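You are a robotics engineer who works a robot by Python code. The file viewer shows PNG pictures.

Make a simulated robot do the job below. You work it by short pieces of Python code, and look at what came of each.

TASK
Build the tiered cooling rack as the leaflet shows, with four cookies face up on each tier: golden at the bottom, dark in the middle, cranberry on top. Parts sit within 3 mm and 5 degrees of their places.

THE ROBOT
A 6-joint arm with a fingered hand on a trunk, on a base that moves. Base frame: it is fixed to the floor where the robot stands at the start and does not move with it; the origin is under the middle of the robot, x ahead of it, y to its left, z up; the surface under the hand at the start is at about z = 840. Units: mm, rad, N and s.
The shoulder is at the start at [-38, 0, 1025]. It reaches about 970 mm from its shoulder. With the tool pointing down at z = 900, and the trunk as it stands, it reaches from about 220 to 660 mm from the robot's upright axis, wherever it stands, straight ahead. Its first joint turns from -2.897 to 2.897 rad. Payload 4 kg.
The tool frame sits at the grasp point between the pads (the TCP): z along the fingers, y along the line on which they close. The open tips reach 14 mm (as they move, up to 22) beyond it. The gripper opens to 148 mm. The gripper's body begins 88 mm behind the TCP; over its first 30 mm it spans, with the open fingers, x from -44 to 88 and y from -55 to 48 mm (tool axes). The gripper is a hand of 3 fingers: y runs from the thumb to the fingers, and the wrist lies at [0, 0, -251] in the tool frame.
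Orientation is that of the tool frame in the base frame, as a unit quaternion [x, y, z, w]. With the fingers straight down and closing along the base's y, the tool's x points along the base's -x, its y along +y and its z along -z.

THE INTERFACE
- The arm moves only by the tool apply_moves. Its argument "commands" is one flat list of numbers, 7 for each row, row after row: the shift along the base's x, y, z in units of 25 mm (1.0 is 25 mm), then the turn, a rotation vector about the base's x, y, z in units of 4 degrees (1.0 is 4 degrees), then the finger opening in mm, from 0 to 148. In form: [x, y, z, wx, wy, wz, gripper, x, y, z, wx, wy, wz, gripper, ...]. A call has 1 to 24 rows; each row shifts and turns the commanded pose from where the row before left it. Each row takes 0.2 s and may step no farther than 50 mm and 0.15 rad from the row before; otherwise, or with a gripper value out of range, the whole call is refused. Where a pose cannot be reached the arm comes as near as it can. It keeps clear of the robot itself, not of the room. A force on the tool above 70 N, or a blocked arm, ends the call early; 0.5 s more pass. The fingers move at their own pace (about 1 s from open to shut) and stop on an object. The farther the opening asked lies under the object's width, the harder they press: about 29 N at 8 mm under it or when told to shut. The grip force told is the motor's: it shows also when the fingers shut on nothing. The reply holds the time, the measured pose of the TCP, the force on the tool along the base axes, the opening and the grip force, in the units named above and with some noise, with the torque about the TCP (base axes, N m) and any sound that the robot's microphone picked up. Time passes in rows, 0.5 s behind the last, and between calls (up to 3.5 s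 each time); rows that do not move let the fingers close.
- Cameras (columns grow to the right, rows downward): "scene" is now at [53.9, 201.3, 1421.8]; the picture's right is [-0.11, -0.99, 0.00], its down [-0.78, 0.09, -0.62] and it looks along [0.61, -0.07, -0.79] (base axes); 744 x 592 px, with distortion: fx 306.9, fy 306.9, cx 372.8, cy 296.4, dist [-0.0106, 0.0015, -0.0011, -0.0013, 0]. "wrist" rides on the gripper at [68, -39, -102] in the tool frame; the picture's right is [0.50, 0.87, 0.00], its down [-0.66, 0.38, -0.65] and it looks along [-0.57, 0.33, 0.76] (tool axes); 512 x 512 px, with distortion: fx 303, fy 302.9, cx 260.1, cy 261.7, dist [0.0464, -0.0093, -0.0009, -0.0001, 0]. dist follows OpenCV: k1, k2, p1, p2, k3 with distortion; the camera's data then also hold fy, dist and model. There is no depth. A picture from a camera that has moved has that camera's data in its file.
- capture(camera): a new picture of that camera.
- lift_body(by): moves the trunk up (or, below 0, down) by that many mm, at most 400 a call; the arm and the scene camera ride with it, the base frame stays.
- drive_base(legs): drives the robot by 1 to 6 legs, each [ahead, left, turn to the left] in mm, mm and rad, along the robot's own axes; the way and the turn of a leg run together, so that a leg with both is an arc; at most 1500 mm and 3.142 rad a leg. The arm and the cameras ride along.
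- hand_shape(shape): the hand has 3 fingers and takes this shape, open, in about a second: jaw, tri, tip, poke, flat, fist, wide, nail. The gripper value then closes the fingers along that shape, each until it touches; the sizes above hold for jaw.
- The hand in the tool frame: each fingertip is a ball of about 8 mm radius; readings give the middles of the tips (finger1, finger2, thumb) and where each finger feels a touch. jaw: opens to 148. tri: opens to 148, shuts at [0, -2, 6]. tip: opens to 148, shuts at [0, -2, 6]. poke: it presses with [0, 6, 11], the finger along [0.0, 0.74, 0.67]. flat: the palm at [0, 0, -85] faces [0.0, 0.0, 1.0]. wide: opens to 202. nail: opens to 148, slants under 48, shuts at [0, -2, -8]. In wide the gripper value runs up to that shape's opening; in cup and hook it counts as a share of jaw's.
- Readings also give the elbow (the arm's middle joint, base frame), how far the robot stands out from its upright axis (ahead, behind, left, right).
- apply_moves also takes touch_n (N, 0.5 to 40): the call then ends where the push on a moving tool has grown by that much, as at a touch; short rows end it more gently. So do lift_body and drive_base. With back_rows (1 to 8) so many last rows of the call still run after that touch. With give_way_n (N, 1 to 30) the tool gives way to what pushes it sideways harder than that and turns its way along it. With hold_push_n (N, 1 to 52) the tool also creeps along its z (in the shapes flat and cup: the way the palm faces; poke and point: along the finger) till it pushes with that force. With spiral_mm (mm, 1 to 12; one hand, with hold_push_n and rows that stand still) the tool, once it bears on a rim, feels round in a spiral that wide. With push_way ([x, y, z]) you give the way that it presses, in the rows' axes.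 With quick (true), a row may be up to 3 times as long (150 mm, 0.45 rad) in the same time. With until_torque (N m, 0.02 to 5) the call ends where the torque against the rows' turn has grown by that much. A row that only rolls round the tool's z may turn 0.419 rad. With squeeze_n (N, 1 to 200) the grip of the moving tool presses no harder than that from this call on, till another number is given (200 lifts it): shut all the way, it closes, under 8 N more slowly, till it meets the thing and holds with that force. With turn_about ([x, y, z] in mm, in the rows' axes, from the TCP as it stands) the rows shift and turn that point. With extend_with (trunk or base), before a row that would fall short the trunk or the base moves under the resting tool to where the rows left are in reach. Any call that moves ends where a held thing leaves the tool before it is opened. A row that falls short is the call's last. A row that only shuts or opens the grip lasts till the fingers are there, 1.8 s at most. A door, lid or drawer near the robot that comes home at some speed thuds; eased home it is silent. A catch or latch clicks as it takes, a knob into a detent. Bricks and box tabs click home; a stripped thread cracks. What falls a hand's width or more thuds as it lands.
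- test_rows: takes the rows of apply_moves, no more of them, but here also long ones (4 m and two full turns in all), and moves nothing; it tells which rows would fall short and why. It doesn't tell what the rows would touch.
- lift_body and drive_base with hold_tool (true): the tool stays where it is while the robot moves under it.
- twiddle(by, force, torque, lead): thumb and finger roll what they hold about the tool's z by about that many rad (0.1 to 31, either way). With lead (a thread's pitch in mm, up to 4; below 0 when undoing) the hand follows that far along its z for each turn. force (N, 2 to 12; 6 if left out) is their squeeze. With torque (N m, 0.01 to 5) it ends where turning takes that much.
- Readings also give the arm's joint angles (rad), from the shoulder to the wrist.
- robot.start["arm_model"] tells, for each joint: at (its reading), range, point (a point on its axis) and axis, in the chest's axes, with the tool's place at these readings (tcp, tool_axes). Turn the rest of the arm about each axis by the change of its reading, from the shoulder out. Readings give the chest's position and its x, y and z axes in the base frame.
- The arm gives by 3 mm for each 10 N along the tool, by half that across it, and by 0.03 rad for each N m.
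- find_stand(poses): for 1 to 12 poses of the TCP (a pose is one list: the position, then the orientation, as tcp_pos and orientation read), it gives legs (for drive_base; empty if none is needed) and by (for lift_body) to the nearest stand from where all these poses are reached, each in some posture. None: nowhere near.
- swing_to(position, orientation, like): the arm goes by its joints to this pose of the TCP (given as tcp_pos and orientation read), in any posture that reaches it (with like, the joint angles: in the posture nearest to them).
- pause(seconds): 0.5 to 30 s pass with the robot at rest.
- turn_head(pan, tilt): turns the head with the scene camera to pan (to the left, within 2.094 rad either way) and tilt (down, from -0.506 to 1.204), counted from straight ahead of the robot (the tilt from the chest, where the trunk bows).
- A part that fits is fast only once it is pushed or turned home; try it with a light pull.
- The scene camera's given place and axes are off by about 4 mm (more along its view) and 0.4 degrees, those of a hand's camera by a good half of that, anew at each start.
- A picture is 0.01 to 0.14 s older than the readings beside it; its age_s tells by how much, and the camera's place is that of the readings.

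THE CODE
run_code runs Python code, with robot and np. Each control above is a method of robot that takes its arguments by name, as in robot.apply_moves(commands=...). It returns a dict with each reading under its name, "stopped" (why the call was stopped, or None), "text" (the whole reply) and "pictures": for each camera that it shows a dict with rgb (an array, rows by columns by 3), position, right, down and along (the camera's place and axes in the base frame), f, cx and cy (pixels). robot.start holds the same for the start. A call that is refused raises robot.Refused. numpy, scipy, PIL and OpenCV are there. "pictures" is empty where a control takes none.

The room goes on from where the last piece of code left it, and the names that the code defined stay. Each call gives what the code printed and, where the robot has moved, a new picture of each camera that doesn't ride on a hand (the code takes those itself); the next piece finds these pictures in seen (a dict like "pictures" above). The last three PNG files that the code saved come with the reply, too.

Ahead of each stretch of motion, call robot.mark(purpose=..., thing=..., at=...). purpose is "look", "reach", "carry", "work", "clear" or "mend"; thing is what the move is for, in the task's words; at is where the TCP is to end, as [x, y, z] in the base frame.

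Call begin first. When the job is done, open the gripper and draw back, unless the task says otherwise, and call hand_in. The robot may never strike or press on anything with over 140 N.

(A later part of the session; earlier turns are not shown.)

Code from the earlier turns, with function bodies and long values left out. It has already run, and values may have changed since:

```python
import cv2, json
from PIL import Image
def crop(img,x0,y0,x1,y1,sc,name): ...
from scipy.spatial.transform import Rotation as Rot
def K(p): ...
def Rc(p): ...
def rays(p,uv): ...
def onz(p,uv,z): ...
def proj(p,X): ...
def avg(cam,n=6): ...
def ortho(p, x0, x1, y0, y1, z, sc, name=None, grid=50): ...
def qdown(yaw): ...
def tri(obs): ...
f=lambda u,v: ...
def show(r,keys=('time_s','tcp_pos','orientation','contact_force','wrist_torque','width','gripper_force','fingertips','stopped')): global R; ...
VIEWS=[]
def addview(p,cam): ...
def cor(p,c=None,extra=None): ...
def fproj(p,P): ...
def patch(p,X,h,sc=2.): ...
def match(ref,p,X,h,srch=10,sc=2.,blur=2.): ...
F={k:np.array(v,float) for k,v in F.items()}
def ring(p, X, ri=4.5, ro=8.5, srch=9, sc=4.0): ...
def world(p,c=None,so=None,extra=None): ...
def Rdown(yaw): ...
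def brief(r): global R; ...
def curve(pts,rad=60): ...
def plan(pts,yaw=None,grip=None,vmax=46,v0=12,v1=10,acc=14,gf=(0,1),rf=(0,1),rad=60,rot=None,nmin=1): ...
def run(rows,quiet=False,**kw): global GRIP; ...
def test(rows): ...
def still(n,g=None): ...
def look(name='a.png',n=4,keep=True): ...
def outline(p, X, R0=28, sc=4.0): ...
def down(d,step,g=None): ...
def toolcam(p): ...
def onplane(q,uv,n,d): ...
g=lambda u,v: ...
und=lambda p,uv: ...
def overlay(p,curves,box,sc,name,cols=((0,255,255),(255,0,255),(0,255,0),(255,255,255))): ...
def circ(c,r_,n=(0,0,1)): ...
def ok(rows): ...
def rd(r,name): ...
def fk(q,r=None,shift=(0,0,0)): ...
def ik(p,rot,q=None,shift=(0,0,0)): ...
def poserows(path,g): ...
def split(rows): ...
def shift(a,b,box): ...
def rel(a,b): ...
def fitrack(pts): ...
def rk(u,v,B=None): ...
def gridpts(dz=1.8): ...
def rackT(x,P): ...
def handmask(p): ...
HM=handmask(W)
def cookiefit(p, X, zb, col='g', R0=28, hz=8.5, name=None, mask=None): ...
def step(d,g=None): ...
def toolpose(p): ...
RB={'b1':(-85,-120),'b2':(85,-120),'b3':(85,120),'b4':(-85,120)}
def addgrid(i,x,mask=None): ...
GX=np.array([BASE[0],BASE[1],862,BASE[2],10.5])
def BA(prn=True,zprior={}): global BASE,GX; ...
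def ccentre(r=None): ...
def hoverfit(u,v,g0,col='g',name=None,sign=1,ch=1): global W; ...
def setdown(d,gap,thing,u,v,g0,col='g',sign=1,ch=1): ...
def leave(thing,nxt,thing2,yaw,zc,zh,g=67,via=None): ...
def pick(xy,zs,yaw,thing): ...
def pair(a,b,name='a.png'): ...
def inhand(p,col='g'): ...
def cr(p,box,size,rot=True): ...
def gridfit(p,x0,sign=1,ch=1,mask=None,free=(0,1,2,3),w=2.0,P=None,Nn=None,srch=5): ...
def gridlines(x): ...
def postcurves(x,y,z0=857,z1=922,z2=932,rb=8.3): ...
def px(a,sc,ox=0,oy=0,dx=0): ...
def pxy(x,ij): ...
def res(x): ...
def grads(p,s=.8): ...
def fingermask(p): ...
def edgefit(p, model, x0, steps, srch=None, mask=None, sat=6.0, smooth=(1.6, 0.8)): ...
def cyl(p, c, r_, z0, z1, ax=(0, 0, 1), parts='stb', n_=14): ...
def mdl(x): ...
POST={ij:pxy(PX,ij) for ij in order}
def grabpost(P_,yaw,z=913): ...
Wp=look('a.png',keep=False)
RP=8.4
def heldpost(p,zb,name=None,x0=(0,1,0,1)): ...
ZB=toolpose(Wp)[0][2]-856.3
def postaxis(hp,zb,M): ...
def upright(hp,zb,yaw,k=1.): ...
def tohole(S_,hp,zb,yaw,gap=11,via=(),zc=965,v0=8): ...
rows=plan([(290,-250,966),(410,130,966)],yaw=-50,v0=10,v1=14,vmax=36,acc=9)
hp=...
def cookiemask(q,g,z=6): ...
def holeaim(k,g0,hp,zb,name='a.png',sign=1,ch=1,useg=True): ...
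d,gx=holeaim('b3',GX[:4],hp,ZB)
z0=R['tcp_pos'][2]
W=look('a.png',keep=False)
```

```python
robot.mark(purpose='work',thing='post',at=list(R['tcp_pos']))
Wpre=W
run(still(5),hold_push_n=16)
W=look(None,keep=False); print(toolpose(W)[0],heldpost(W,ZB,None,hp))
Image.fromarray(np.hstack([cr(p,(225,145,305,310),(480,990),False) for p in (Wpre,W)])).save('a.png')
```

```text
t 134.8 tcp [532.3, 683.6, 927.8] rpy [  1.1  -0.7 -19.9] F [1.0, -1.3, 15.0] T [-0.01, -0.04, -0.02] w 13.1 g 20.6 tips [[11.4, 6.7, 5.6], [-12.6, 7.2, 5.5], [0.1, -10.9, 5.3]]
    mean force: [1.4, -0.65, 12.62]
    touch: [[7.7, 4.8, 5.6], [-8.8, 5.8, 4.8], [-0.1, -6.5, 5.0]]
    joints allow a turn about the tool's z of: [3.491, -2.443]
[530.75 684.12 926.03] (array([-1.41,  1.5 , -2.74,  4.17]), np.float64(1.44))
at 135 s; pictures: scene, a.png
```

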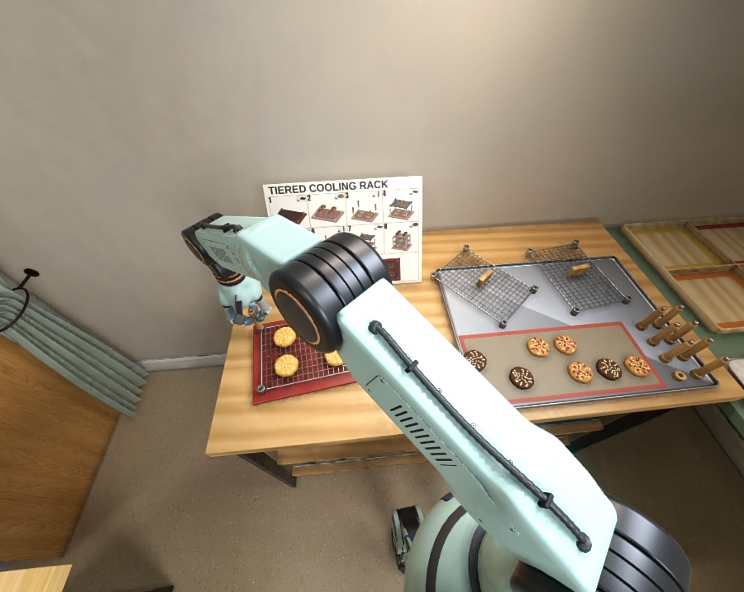

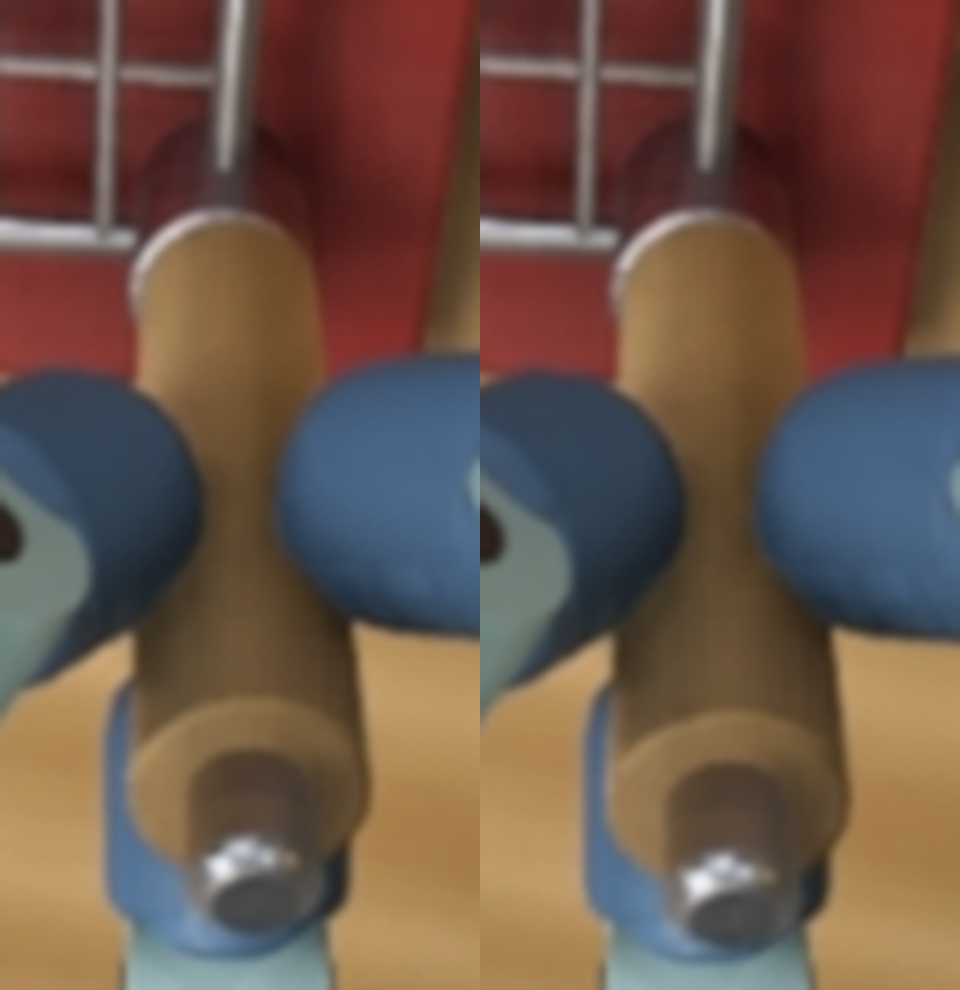

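```python
robot.mark(purpose='work',thing='post',at=list(R['tcp_pos']))
run(np.vstack([step((0,0,3)),step((0,0,2)),step((0,0,1.5)),still(2)]))
W2_=look(None,keep=False); print(toolpose(W2_)[0])
Image.fromarray(np.hstack([cr(p,(225,145,305,310),(480,990),False) for p in (W,W2_)])).save('a.png')
```

```text
t 135.9 tcp [532.2, 685.0, 928.3] rpy [  0.6  -0.5 -19.9] F [0.5, -1.4, 3.4] T [-0.04, 0.0, -0.01] w 13.0 g 19.7 tips [[11.4, 6.7, 5.6], [-12.6, 7.2, 5.5], [0.1, -10.9, 5.3]]
    mean force: [0.1, -2.15, 3.99]
    touch: [[6.6, 4.5, 4.5], [-9.4, 6.0, 4.9], [-1.4, -6.2, 4.9]]
    joints allow a turn about the tool's z of: [3.491, -2.443]
[531.   684.46 926.98]
at 136 s; pictures: scene, a.png
```

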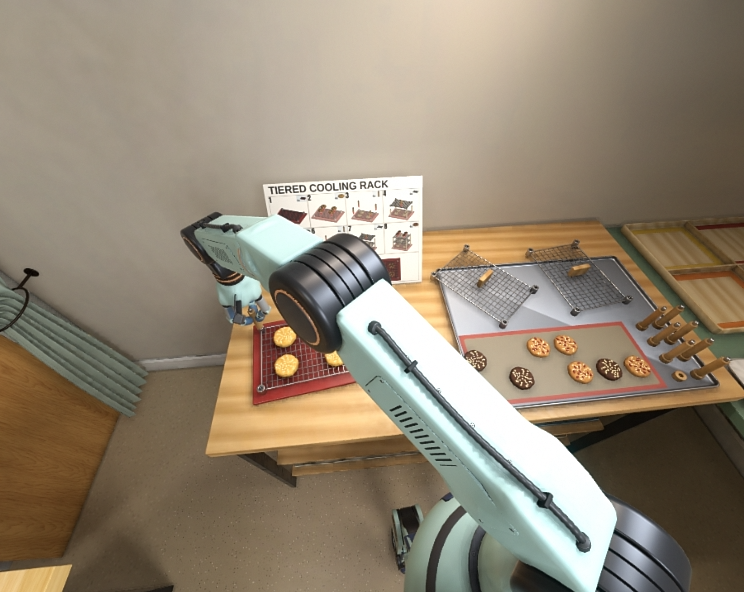

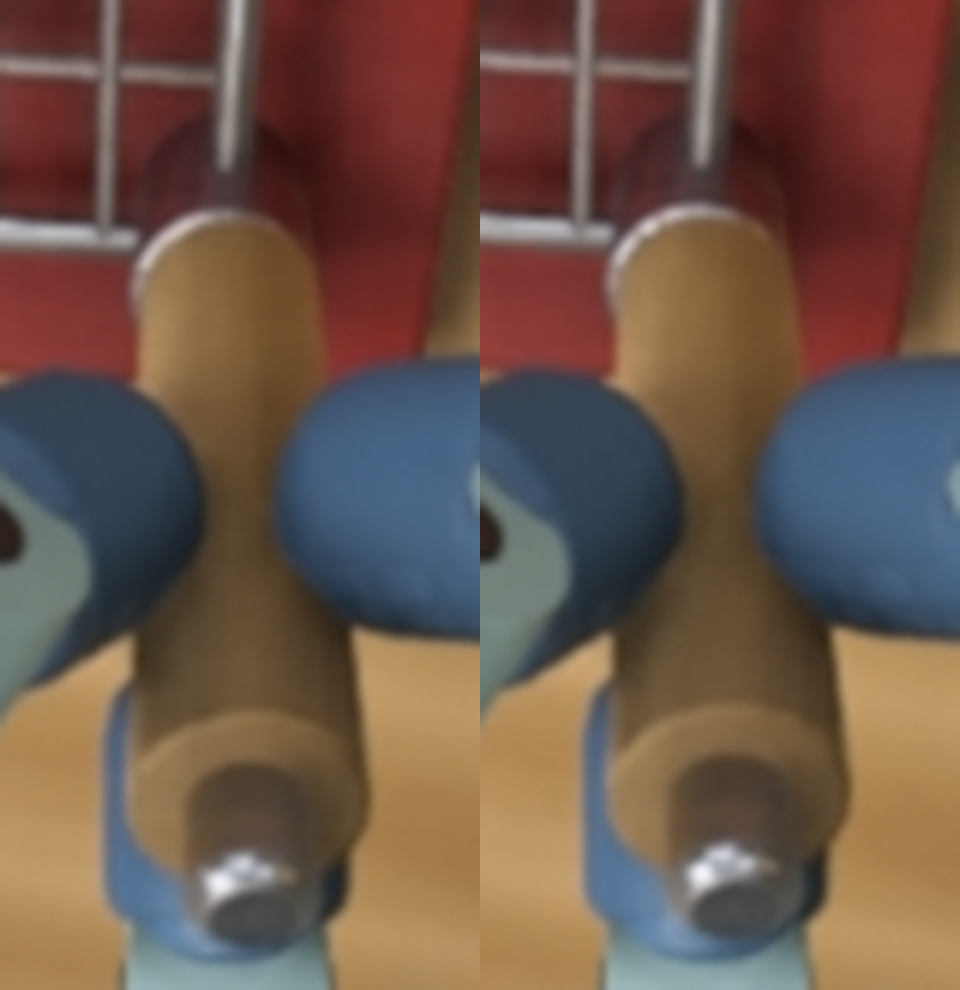

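```python
robot.mark(purpose='work',thing='post',at=list(R['tcp_pos']))
run(np.vstack([step((0,0,2.5)),step((0,0,2)),still(2)]))
W3_=look(None,keep=False); print(toolpose(W3_)[0])
Image.fromarray(np.hstack([cr(p,(225,145,305,310),(480,990),False) for p in (W2_,W3_)])).save('a.png')
```

```text
t 137.2 tcp [530.3, 684.8, 929.0] rpy [  0.6  -0.5 -19.9] F [0.5, -1.1, 0.0] T [-0.06, -0.03, 0.02] w 12.7 g 20.1 tips [[11.4, 6.7, 5.6], [-12.6, 7.2, 5.5], [0.1, -10.9, 5.3]]
    mean force: [0.56, -0.44, -0.13]
    touch: [[7.5, 3.8, 6.1], [-9.0, 6.5, 4.4], [-0.9, -5.9, 5.0]]
    joints allow a turn about the tool's z of: [3.491, -2.443]
[529.79 683.36 929.99]
at 137 s; pictures: scene, a.png
```

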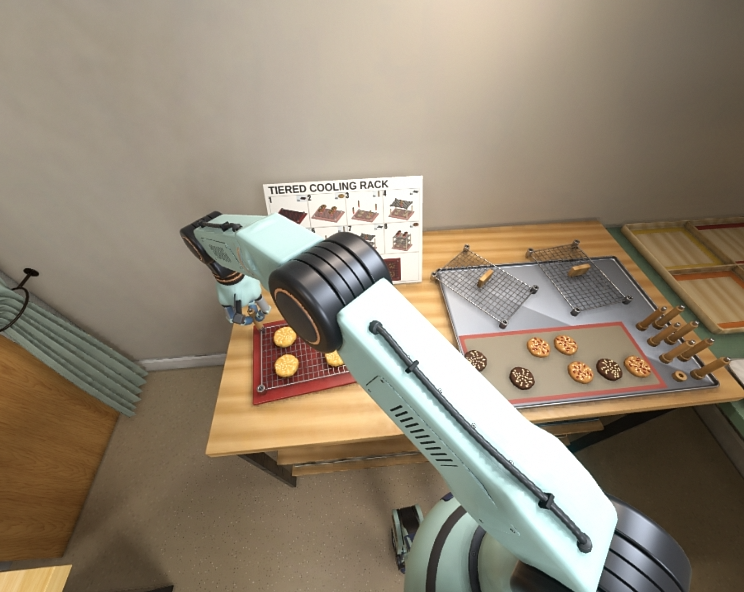

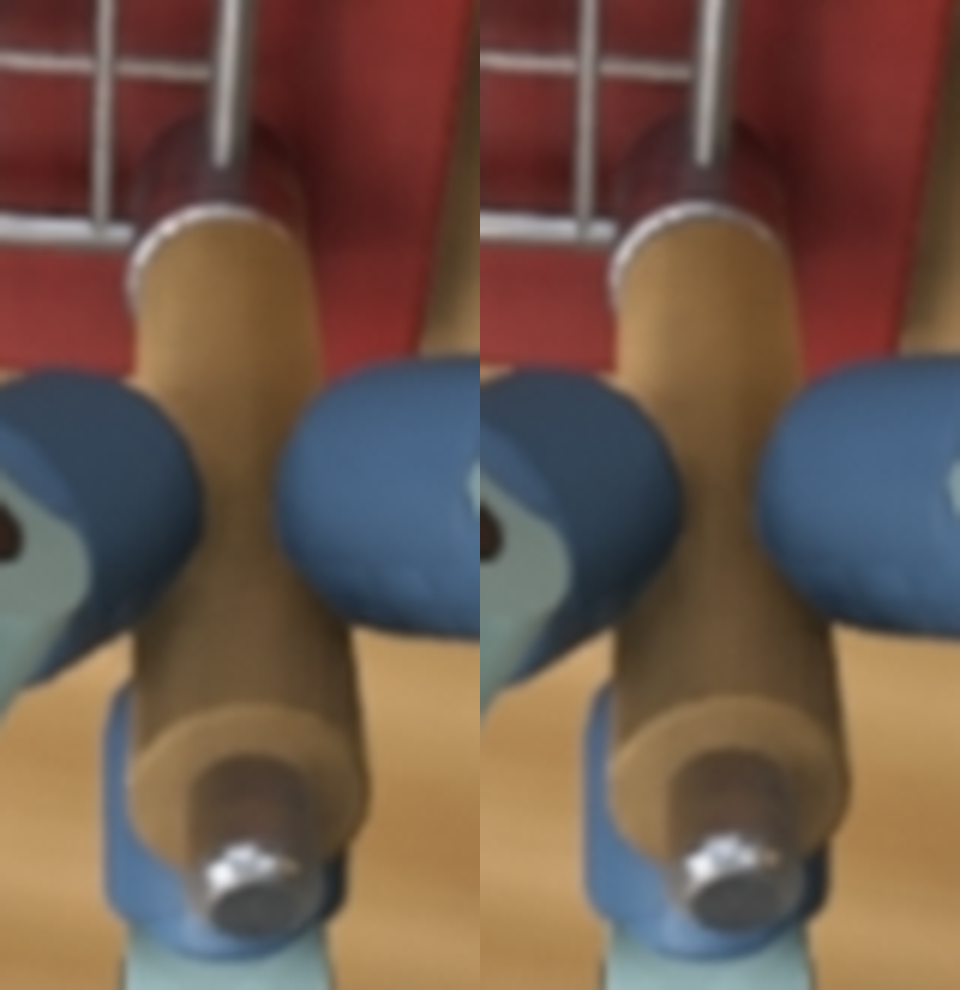

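```python
robot.mark(purpose='work',thing='post',at=[530.5,684.5,927])
run(still(7),hold_push_n=30,squeeze_n=30)
Wa_=look(None,keep=False); print(toolpose(Wa_)[0])
f0=rd(R,'contact_force')[2]
run(np.vstack([np.tile(step((0,0,f0/1.75/4)),(4,1)),step((0,0,2.5)),still(2)]))
Wb_=look(None,keep=False); print(toolpose(Wb_)[0])
Image.fromarray(np.hstack([cr(p,(225,145,305,310),(480,990),False) for p in (Wa_,Wb_)])).save('a.png')
```

```text
t 138.9 tcp [531.2, 685.4, 925.9] rpy [  1.1  -0.9 -20. ] F [-1.3, -4.8, 30.6] T [-0.02, -0.02, -0.01] w 14.8 g 29.4 tips [[11.3, 6.5, 3.5], [-13.8, 8.5, 4.2], [0.2, -10.6, 4.8]]
    mean force: [-0.8, -3.39, 20.85]
    touch: [[6.2, 4.6, 3.5], [-8.0, 6.3, 4.2], [0.1, -6.1, 3.8]]
    joints allow a turn about the tool's z of: [3.491, -2.443]
[531.1  684.46 925.85]
t 140.4 tcp [531.3, 685.6, 930.6] rpy [  0.7  -0.7 -20. ] F [0.3, -0.6, 0.3] T [-0.06, -0.04, 0.01] w 14.7 g 28.5 tips [[11.3, 6.5, 3.5], [-13.8, 8.5, 4.2], [0.2, -10.6, 4.8]]
    mean force: [0.3, -1.04, -0.3]
    touch: [[6.5, 5.6, 4.5], [-9.2, 5.8, 4.4], [-1.8, -5.9, 5.1]]
    joints allow a turn about the tool's z of: [3.491, -2.443]
[531.34 685.02 931.48]
at 140 s; pictures: scene, a.png
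```

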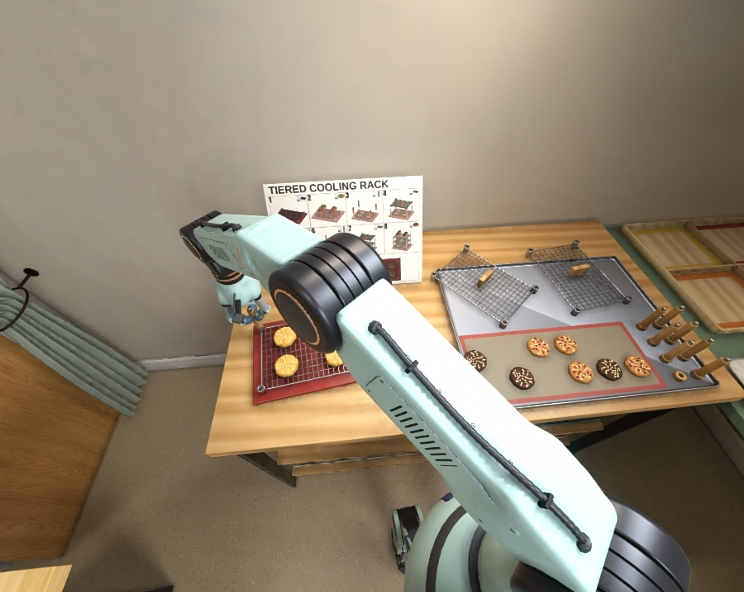

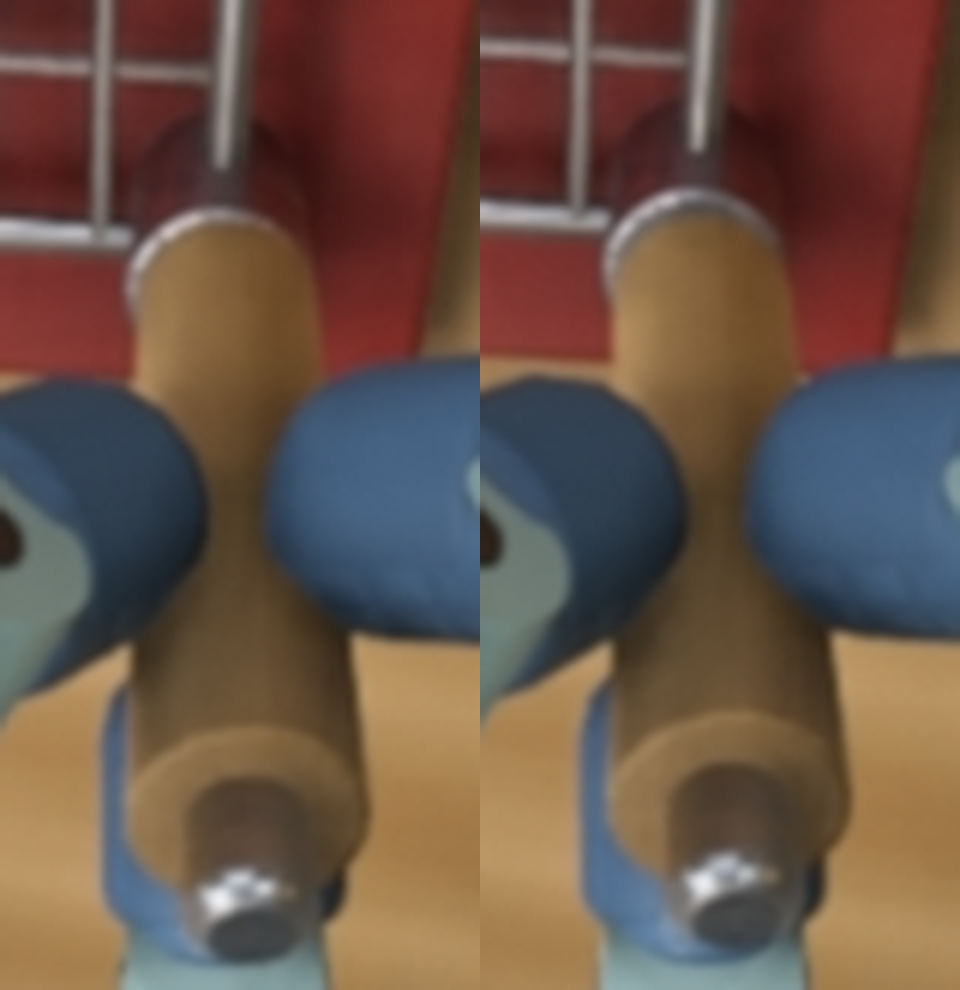

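```python
def leavepost(nxt,thing2,yaw,zc,zh,g=36,via=None):
    p0=np.array(R['tcp_pos']); robot.mark(purpose='clear',thing='post',at=[p0[0],p0[1],zc])
    run(still(1,36))
    robot.mark(purpose='reach',thing=thing2,at=[nxt[0],nxt[1],zh])
    rows=plan([(p0[0],p0[1],zc+12)]+(via or [(nxt[0],nxt[1],max(zc,zh+20))])+[(nxt[0],nxt[1],zh)],yaw=yaw,grip=g,v0=14,v1=12,vmax=49,acc=16,rad=22,rf=(.1,.9),gf=(.2,.8))
    print(len(rows),'rows')
    if len(rows)>24:
        k=len(rows)//2; a=np.cumsum(rows[:,:3],0)[k]*25+p0; y0=(Rot.from_quat(R['orientation'])*Rdown(0).inv()).as_euler('xyz',degrees=True)[2]
        rows=plan([(p0[0],p0[1],zc+12),a],yaw=(y0+yaw)/2,v0=14,v1=20,vmax=49,acc=16,rad=22,rf=(.2,1))
        if not ok(rows): return
        run(rows)
        rows=plan([(nxt[0],nxt[1],max(zc,zh+20)),(nxt[0],nxt[1],zh)],yaw=yaw,grip=g,v0=20,v1=10,vmax=49,acc=16,rad=30,rf=(0,.9),gf=(0,.8))
    if ok(rows): run(rows); return True
def postfit(P_,name='a.png',z0=856.3,hold=True):
    q=world(W); fm=fingermask(W)
    def mdl(x):
        out=cyl(q,x,RP,z0,z0+69.5)+cyl(q,x,4.5,z0+69.5,z0+77,parts='s',n_=5)
        return out+(cyl(q,x,11.8,845,z0,parts='tb') if hold else [])
    x,sc_,nn=edgefit(q,mdl,P_,[.6,.6],srch=4,mask=fm)
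    if name: overlay(q,mdl(x),(200,110,330,250),5,name,cols=((0,255,255),))
    print('post',x,round(sc_,2),'tool',toolpose(W)[0]); return x
robot.mark(purpose='work',thing='post',at=[531,685,927])
run(down(6,1.5),touch_n=3)
if leavepost(POST[(1,0)],'post',-75,978,960):
    W=look('a.png'); P_=postfit(POST[(1,0)],'b.png')
```

```text
t 142.0 tcp [531.5, 685.1, 926.6] rpy [  0.7  -0.6 -20. ] F [-0.5, -0.5, -0.2] T [-0.05, 0.0, -0.01] w 14.7 g 29.3 tips [[11.3, 6.5, 3.5], [-13.8, 8.5, 4.2], [0.2, -10.6, 4.8]]
    touch: [[6.9, 5.6, 3.9], [-9.4, 6.4, 4.1], [-1.0, -5.6, 4.3]]
    joints allow a turn about the tool's z of: [3.491, -2.443]
    stopped in row 4: the force on the tool changed by as much as was asked; the commanded pose now lies on the row's line, as far along as the tool got
t 143.1 tcp [531.5, 685.3, 926.5] rpy [  0.7  -0.6 -20. ] F [-0.2, 0.3, -0.4] T [0.0, 0.01, 0.01] w 36.2 g 0.0 tips [[22.5, 12.7, 6.7], [-23.7, 12.9, 5.6], [-0.2, -25.6, 6.1]]
    mean force: [0.09, -0.24, 0.49]
    joints allow a turn about the tool's z of: [3.491, -2.443]
25 rows
t 146.4 tcp [427.8, 171.9, 985.5] rpy [ -0.1  -0.2 -47.3] F [0.9, 0.4, -0.8] T [0.03, 0.05, 0.03] w 36.3 g 0.0 tips [[22.5, 12.7, 6.7], [-23.7, 12.9, 5.6], [-0.2, -25.6, 6.1]]
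    joints allow a turn about the tool's z of: [3.84, -2.094]
t 149.3 tcp [324.9, -324.3, 959.2] rpy [  0.    0.2 -75.3] F [0.4, -0.2, -0.7] T [0.0, 0.04, -0.02] w 35.8 g 0.2 tips [[22.5, 12.7, 6.7], [-23.7, 12.9, 5.6], [-0.2, -25.6, 6.1]]
    joints allow a turn about the tool's z of: [4.363, -1.571]
post [ 324.44 -324.62] 1.3 tool [ 323.84 -322.94  958.72]
at 149 s; pictures: scene, a.png, b.png
```

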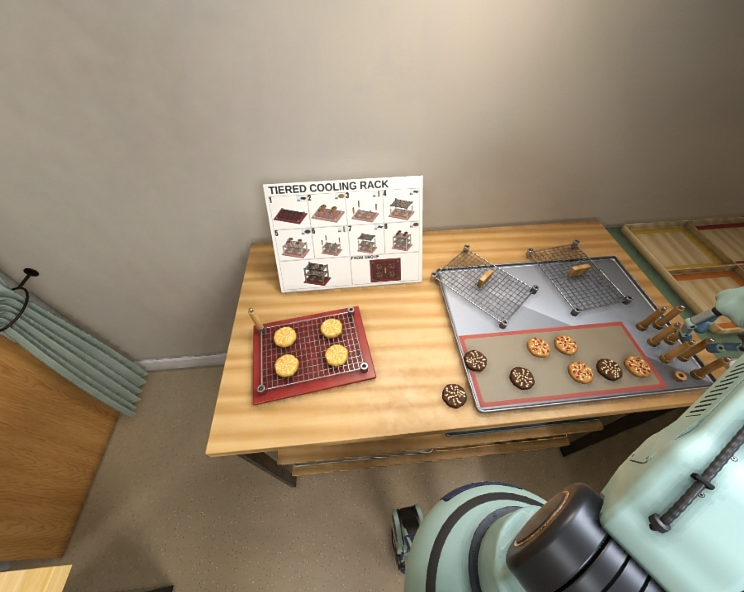

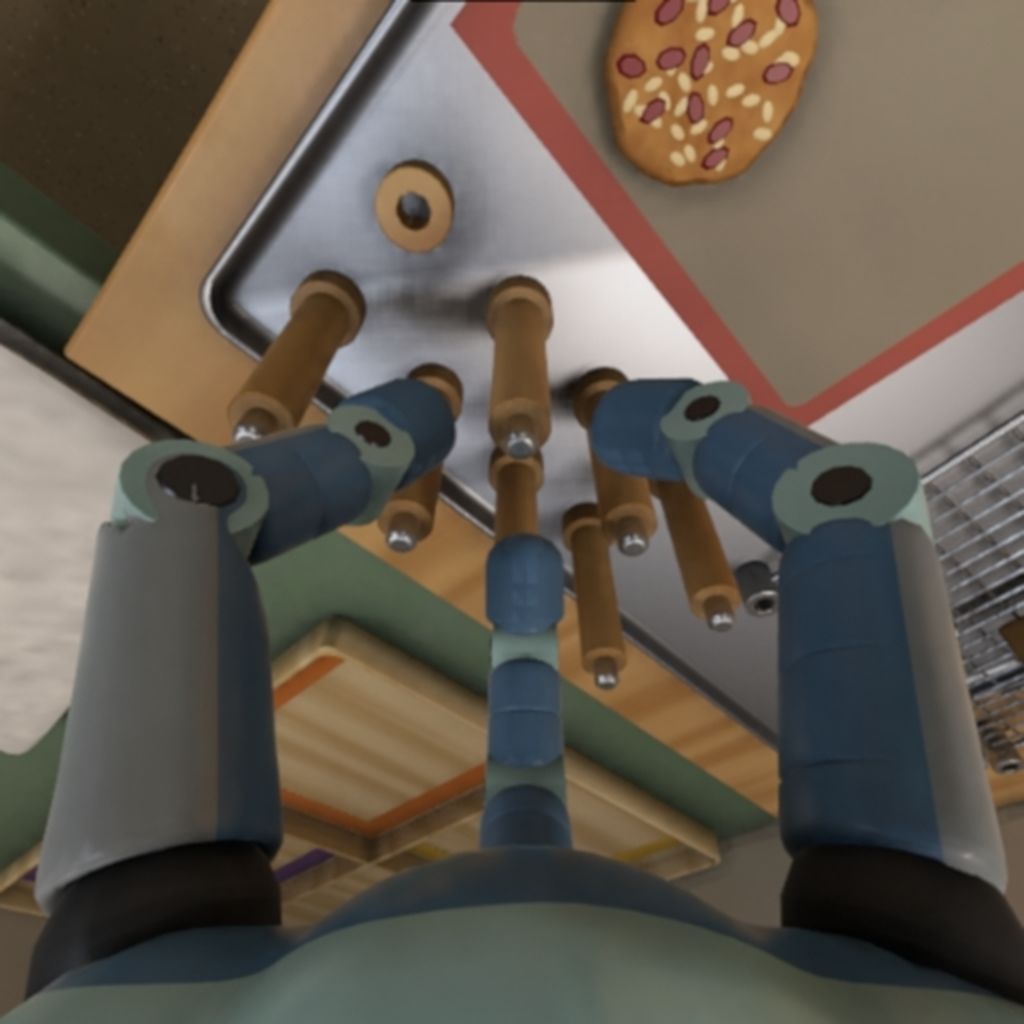

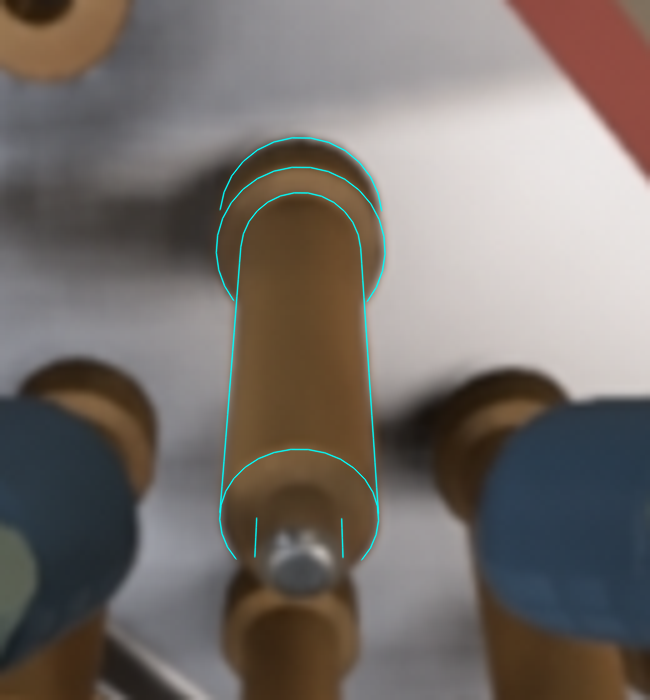

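```python
def takepost(P_,yaw,k,S_,yaw2,zc=966,mid=(410,130),via=()):
    global W,ZB,hp,Wp
    tp,M=toolpose(W); tgt=np.array(R['tcp_pos'])[:2]+(P_-tp[:2]-(M@[-1.,2.,0])[:2])
    grabpost(tgt,yaw)
    Wp=look(None,3,keep=False); ZB=(toolpose(Wp)[0][2]+R['tcp_pos'][2])/2-856.2; hp,sc_=heldpost(Wp,ZB); print('ZB',ZB,hp,sc_)
    if R['width']<10 or np.abs(hp).max()>6: return False
    robot.mark(purpose='carry',thing='post',at=[S_[0],S_[1],S_[2]+ZB])
    p0=np.array(R['tcp_pos'])
    rows=plan([p0+[0,0,62],(p0[0]+5,p0[1]+90,max(p0[2]+62,0)),(*mid,zc)],yaw=(yaw+yaw2)/2,v0=4,v1=14,vmax=36,acc=6,rad=18,rf=(.25,1))
    if len(rows)>24 or not ok(rows): print(len(rows)); return False
    run(rows)
    if R['stopped']: return False
    w=look(None,2,keep=False); hp,sc_=heldpost(w,ZB,None,hp); print(hp,sc_)
    if not tohole(S_,hp,ZB,yaw2,v0=14,zc=zc,via=via): return False
    W=look('c.png'); hp,sc_=heldpost(W,ZB,'b.png',hp); print(hp,sc_); return True
if takepost(P_,-75,'b4',F['b4'],-75):
    d,gx=holeaim('b4',GX[:4],hp,ZB); print(d)
```

```text
t 152.1 tcp [322.3, -326.8, 913.6] rpy [  0.    0.  -75.2] F [1.2, -0.5, -0.4] T [0.02, -0.03, -0.02] w 12.6 g 20.1 tips [[13.0, 7.4, 5.1], [-11.4, 6.7, 5.1], [0.3, -12.2, 4.5]]
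    mean force: [-0.36, 0.44, -0.04]
    touch: [[9.3, 5.5, 5.2], [-7.1, 3.1, 4.7], [0.8, -7.9, 5.4]]
    joints allow a turn about the tool's z of: [4.363, -1.571]
ZB 57.58423472642244 [-0.51  2.38  1.61  1.86] 0.98
t 156.5 tcp [411.2, 132.3, 967.0] rpy [  0.    0.  -74.9] F [-0.2, 0.6, 0.5] T [-0.01, -0.02, 0.03] w 13.0 g 19.8 tips [[13.0, 7.4, 5.1], [-11.4, 6.7, 5.1], [0.3, -12.2, 4.5]]
    touch: [[8.9, 4.6, 4.9], [-6.4, 5.1, 4.6], [0.6, -7.4, 5.2]]
    joints allow a turn about the tool's z of: [3.491, -2.443]
[-0.5   2.4   1.55  2.19] 1.47
19 rows
t 160.7 tcp [361.1, 664.7, 949.7] rpy [  0.2   1.4 -74.8] F [0.1, 0.6, 0.0] T [0.0, 0.01, -0.02] w 13.0 g 19.7 tips [[13.0, 7.4, 5.1], [-11.4, 6.7, 5.1], [-0.3, -10.3, 5.3]]
    touch: [[8.6, 4.6, 4.9], [-6.5, 4.9, 6.0], [0.6, -7.7, 4.7]]
    joints allow a turn about the tool's z of: [2.269, -3.665]
[-0.15  2.5   1.05  2.75] 1.51
grid [462.29 556.89 864.66   6.22] 0.33 292 socket by grid [364.79 666.97 874.13] by ring [365.44 666.83] 2.27 76 pin [364.29 666.36 882.74] tilt [ 0.2  -0.28] tool [362.13 664.52 950.31]
[ 0.94  0.51 -8.61]
at 161 s; pictures: scene, c.png, b.png, a.png
```

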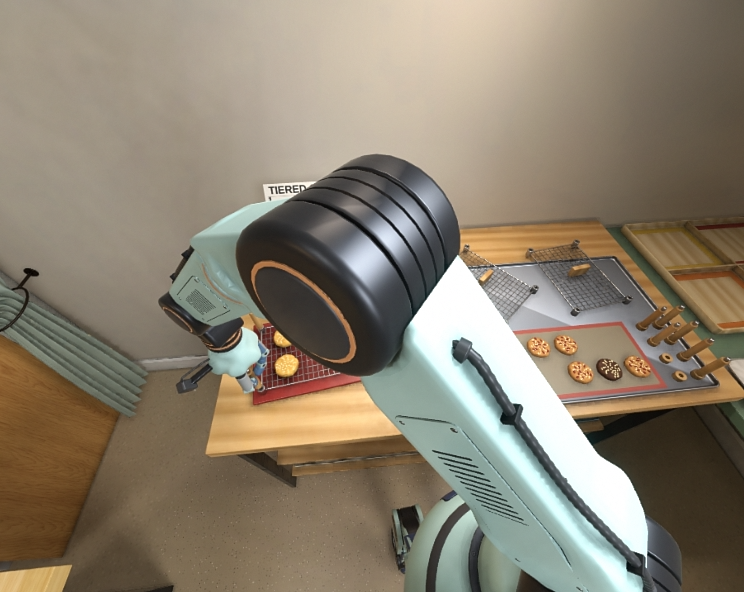

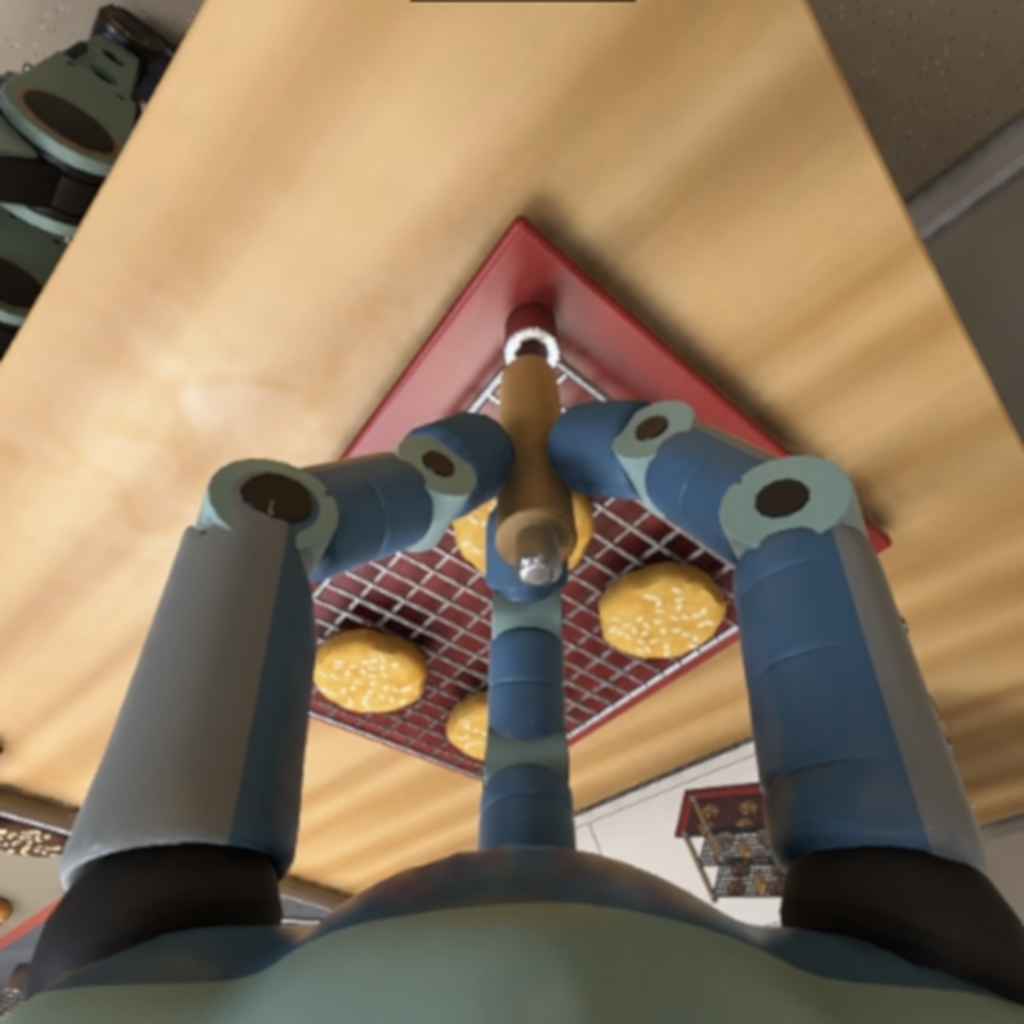

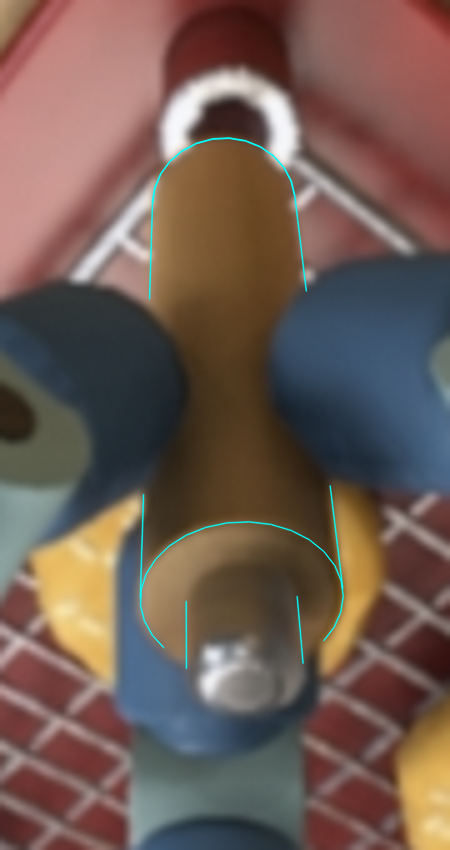

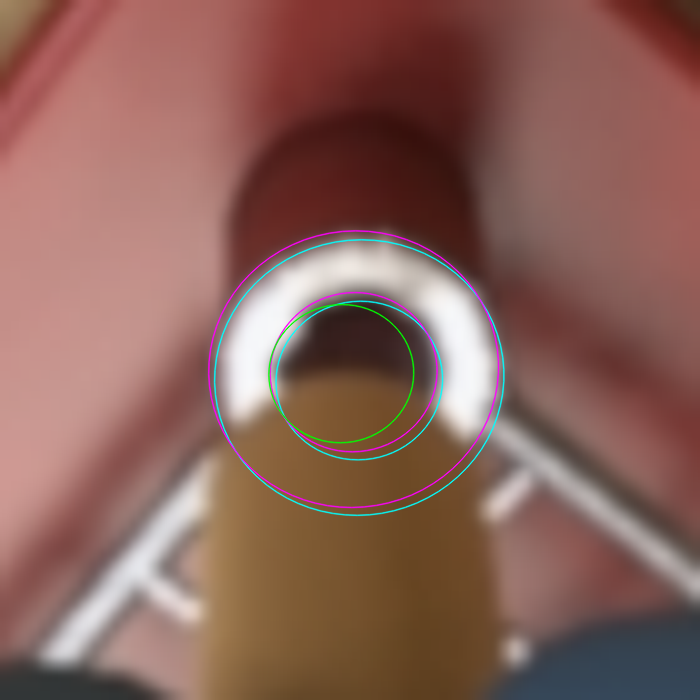

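```python
def insert(d,zsock):
    global W
    p0=np.array(R['tcp_pos']); tp=toolpose(W)[0]; home=zsock+ZB; dz=(tp[2]+p0[2])/2-home
    robot.mark(purpose='carry',thing='post',at=[p0[0]+d[0],p0[1]+d[1],home])
    run(np.vstack([step((d[0],d[1],-3)),step((0,0,-(dz-10-2-3))),down(19,1.6)]),touch_n=6)
    W=look(None,3,keep=False); z=(toolpose(W)[0][2]+R['tcp_pos'][2])/2; print('above home by',round(z-home,1))
    Image.fromarray(cr(W,(225,145,305,310),(400,825),False)).save('a.png'); return z-home
e=insert([1.3,.2],872.1)
```

```text
t 163.8 tcp [363.9, 665.8, 929.2] rpy [  0.2   1.4 -74.8] F [0.7, -0.8, 0.7] T [0.02, -0.02, 0.01] w 13.3 g 19.6 tips [[13.0, 7.4, 5.1], [-11.4, 6.7, 5.1], [0.0, -11.9, 4.4]]
    touch: [[8.6, 5.0, 5.4], [-7.5, 5.5, 4.5], [1.5, -6.9, 4.9]]
    joints allow a turn about the tool's z of: [2.269, -3.665]
    stopped in row 13: the force on the tool changed by as much as was asked; the commanded pose now lies on the row's line, as far along as the tool got
above home by -0.4
at 164 s; pictures: scene, a.png
```

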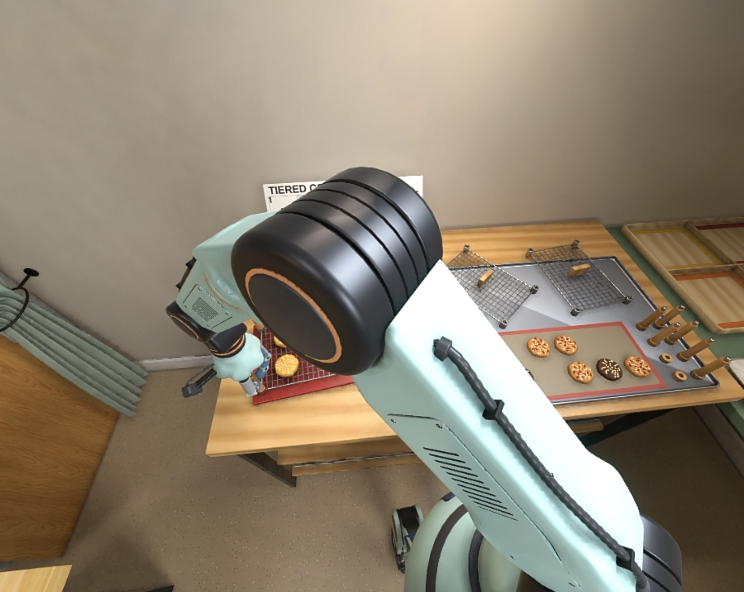

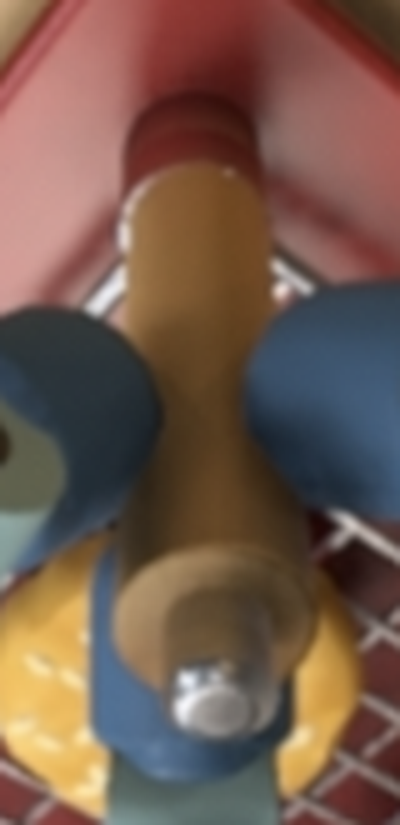

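```python
if leavepost(POST[(0,1)],'post',-75,978,960):
    W=look(None); P_=postfit(POST[(0,1)],'a.png')
    if np.linalg.norm(P_-POST[(0,1)])<3 and takepost(P_,-75,'b2',F['b2'],-60,mid=(430,100)):
        d,gx=holeaim('b2',GX[:4],hp,ZB); print(d)
```

```text
t 165.1 tcp [363.9, 665.9, 928.8] rpy [  0.2   1.4 -74.8] F [-0.5, 0.3, -0.5] T [0.02, 0.0, -0.01] w 36.8 g 0.0 tips [[22.8, 13.3, 5.8], [-22.9, 13.1, 5.0], [-0.5, -26.3, 5.7]]
    mean force: [-0.11, 0.01, 0.54]
    joints allow a turn about the tool's z of: [2.269, -3.665]
26 rows
t 168.7 tcp [317.7, 117.0, 984.9] rpy [ -0.4  -0.  -75.2] F [0.4, 0.4, 0.2] T [0.05, 0.03, -0.03] w 36.9 g 0.1 tips [[22.8, 13.3, 5.8], [-22.9, 13.1, 5.0], [-0.5, -26.3, 5.7]]
    joints allow a turn about the tool's z of: [3.665, -2.269]
t 171.7 tcp [274.3, -373.6, 957.2] rpy [ -0.1  -0.2 -75.1] F [0.3, -0.5, 0.0] T [0.02, 0.0, -0.01] w 36.9 g 0.1 tips [[22.8, 13.3, 5.8], [-22.9, 13.1, 5.0], [-0.5, -26.3, 5.7]]
    joints allow a turn about the tool's z of: [4.363, -1.396]
post [ 275.24 -373.41] 1.27 tool [ 273.97 -375.04  957.96]
t 174.5 tcp [275.2, -371.6, 915.8] rpy [  0.   -0.3 -74.5] F [-0.2, 0.1, 1.2] T [-0.02, 0.05, -0.01] w 13.9 g 20.3 tips [[11.5, 5.8, 5.8], [-12.3, 7.6, 5.1], [-0.7, -12.2, 5.1]]
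    mean force: [0.18, -0.13, 0.17]
    touch: [[7.2, 3.6, 5.1], [-7.5, 4.7, 5.1], [-0.3, -7.2, 5.1]]
    joints allow a turn about the tool's z of: [4.363, -1.396]
ZB 59.4308979945522 [ 4.31  1.08 -0.47  1.31] 1.04
t 178.9 tcp [429.5, 103.1, 967.5] rpy [ -0.    0.3 -67.8] F [-0.6, -0.7, 0.1] T [-0.03, 0.0, 0.04] w 13.9 g 19.8 tips [[9.9, 6.2, 5.1], [-12.3, 7.6, 5.1], [-0.7, -12.2, 5.1]]
    touch: [[7.2, 4.0, 5.5], [-6.9, 4.8, 4.7], [-1.1, -7.1, 4.9]]
    joints allow a turn about the tool's z of: [3.665, -2.269]
[-1.01  1.41 -0.6   1.83] 1.61
14 rows
t 182.2 tcp [555.4, 444.0, 953.3] rpy [  0.5   0.4 -59.8] F [0.4, -0.4, -0.2] T [0.03, -0.02, 0.0] w 14.0 g 19.9 tips [[10.2, 7.4, 5.0], [-12.3, 7.6, 5.1], [-0.7, -12.2, 5.1]]
    touch: [[7.8, 5.6, 5.3], [-7.1, 5.1, 5.6], [-0.4, -7.8, 4.7]]
    joints allow a turn about the tool's z of: [3.142, -2.793]
[-1.02  1.18 -1.19  2.31] 1.44
grid [462.35 556.51 862.7    6.28] 0.76 82 socket by grid [559.96 446.53 872.18] by ring [560.05 446.19] 1.82 81 pin [557.48 444.92 883.79] tilt [ 0.75 -0.08] tool [555.96 444.76 953.22]
[  2.55   1.38 -11.62]
at 182 s; pictures: scene, c.png, b.png, a.png
```

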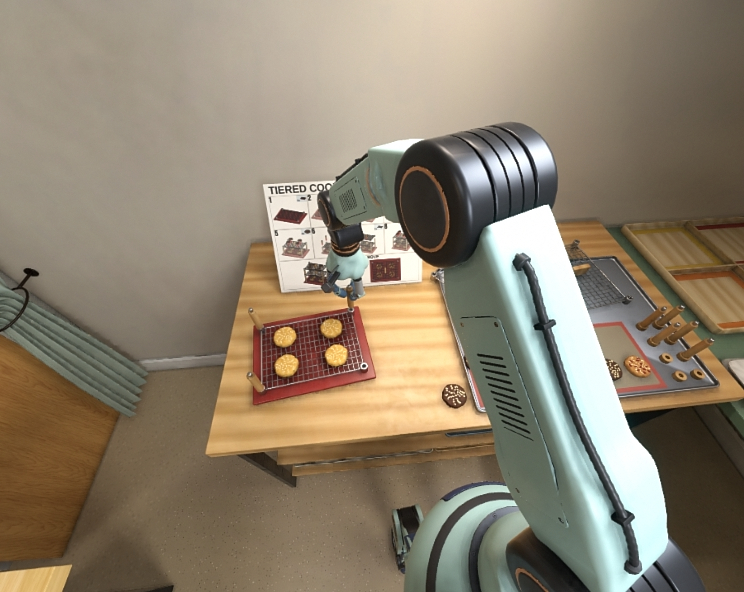

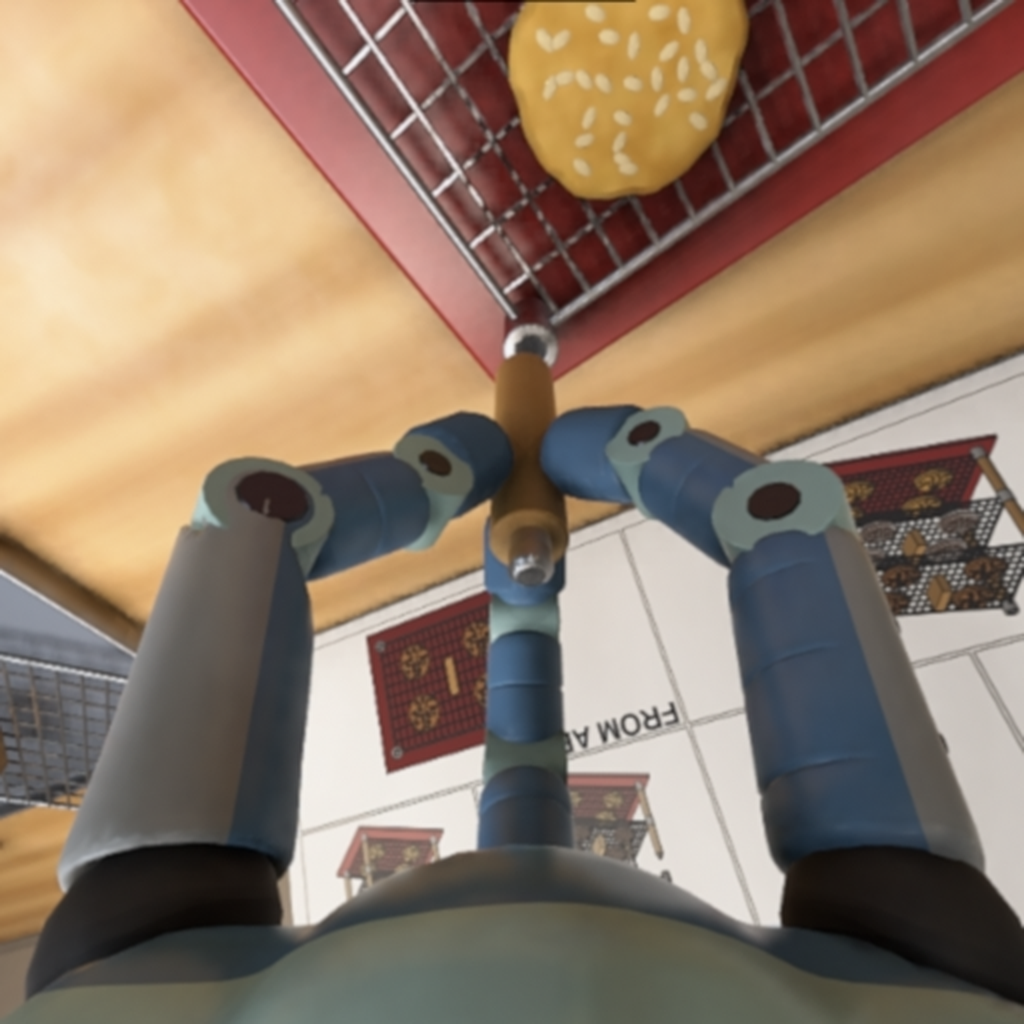

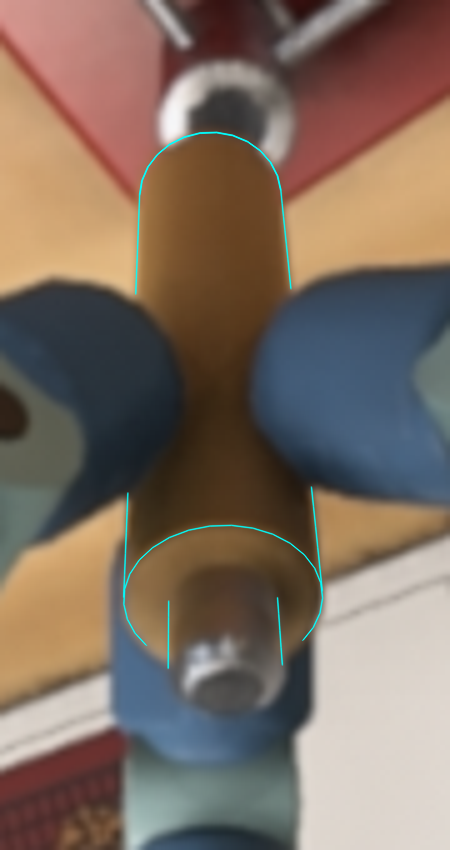

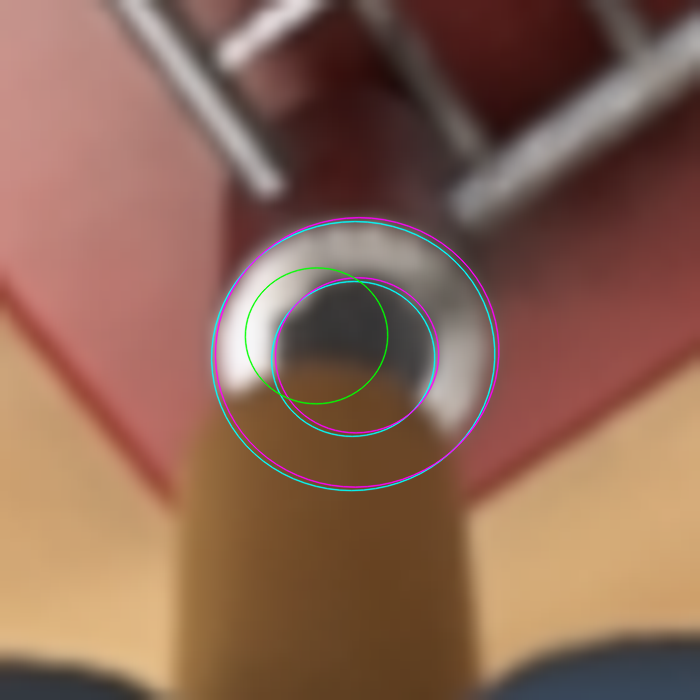

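```python
e=insert(d[:2]*.85,872.1)
```

```text
t 185.2 tcp [558.8, 445.1, 931.4] rpy [  0.5   0.4 -59.8] F [0.5, 0.6, 1.5] T [-0.01, 0.01, 0.0] w 14.1 g 20.2 tips [[10.2, 7.4, 5.0], [-12.3, 7.6, 5.1], [-0.7, -12.2, 5.1]]
    touch: [[6.8, 4.9, 5.3], [-8.0, 4.3, 4.4], [-0.8, -7.1, 5.2]]
    joints allow a turn about the tool's z of: [3.142, -2.793]
    stopped in row 12: the force on the tool changed by as much as was asked; the commanded pose now lies on the row's line, as far along as the tool got
above home by -0.2
at 185 s; pictures: scene, a.png
```

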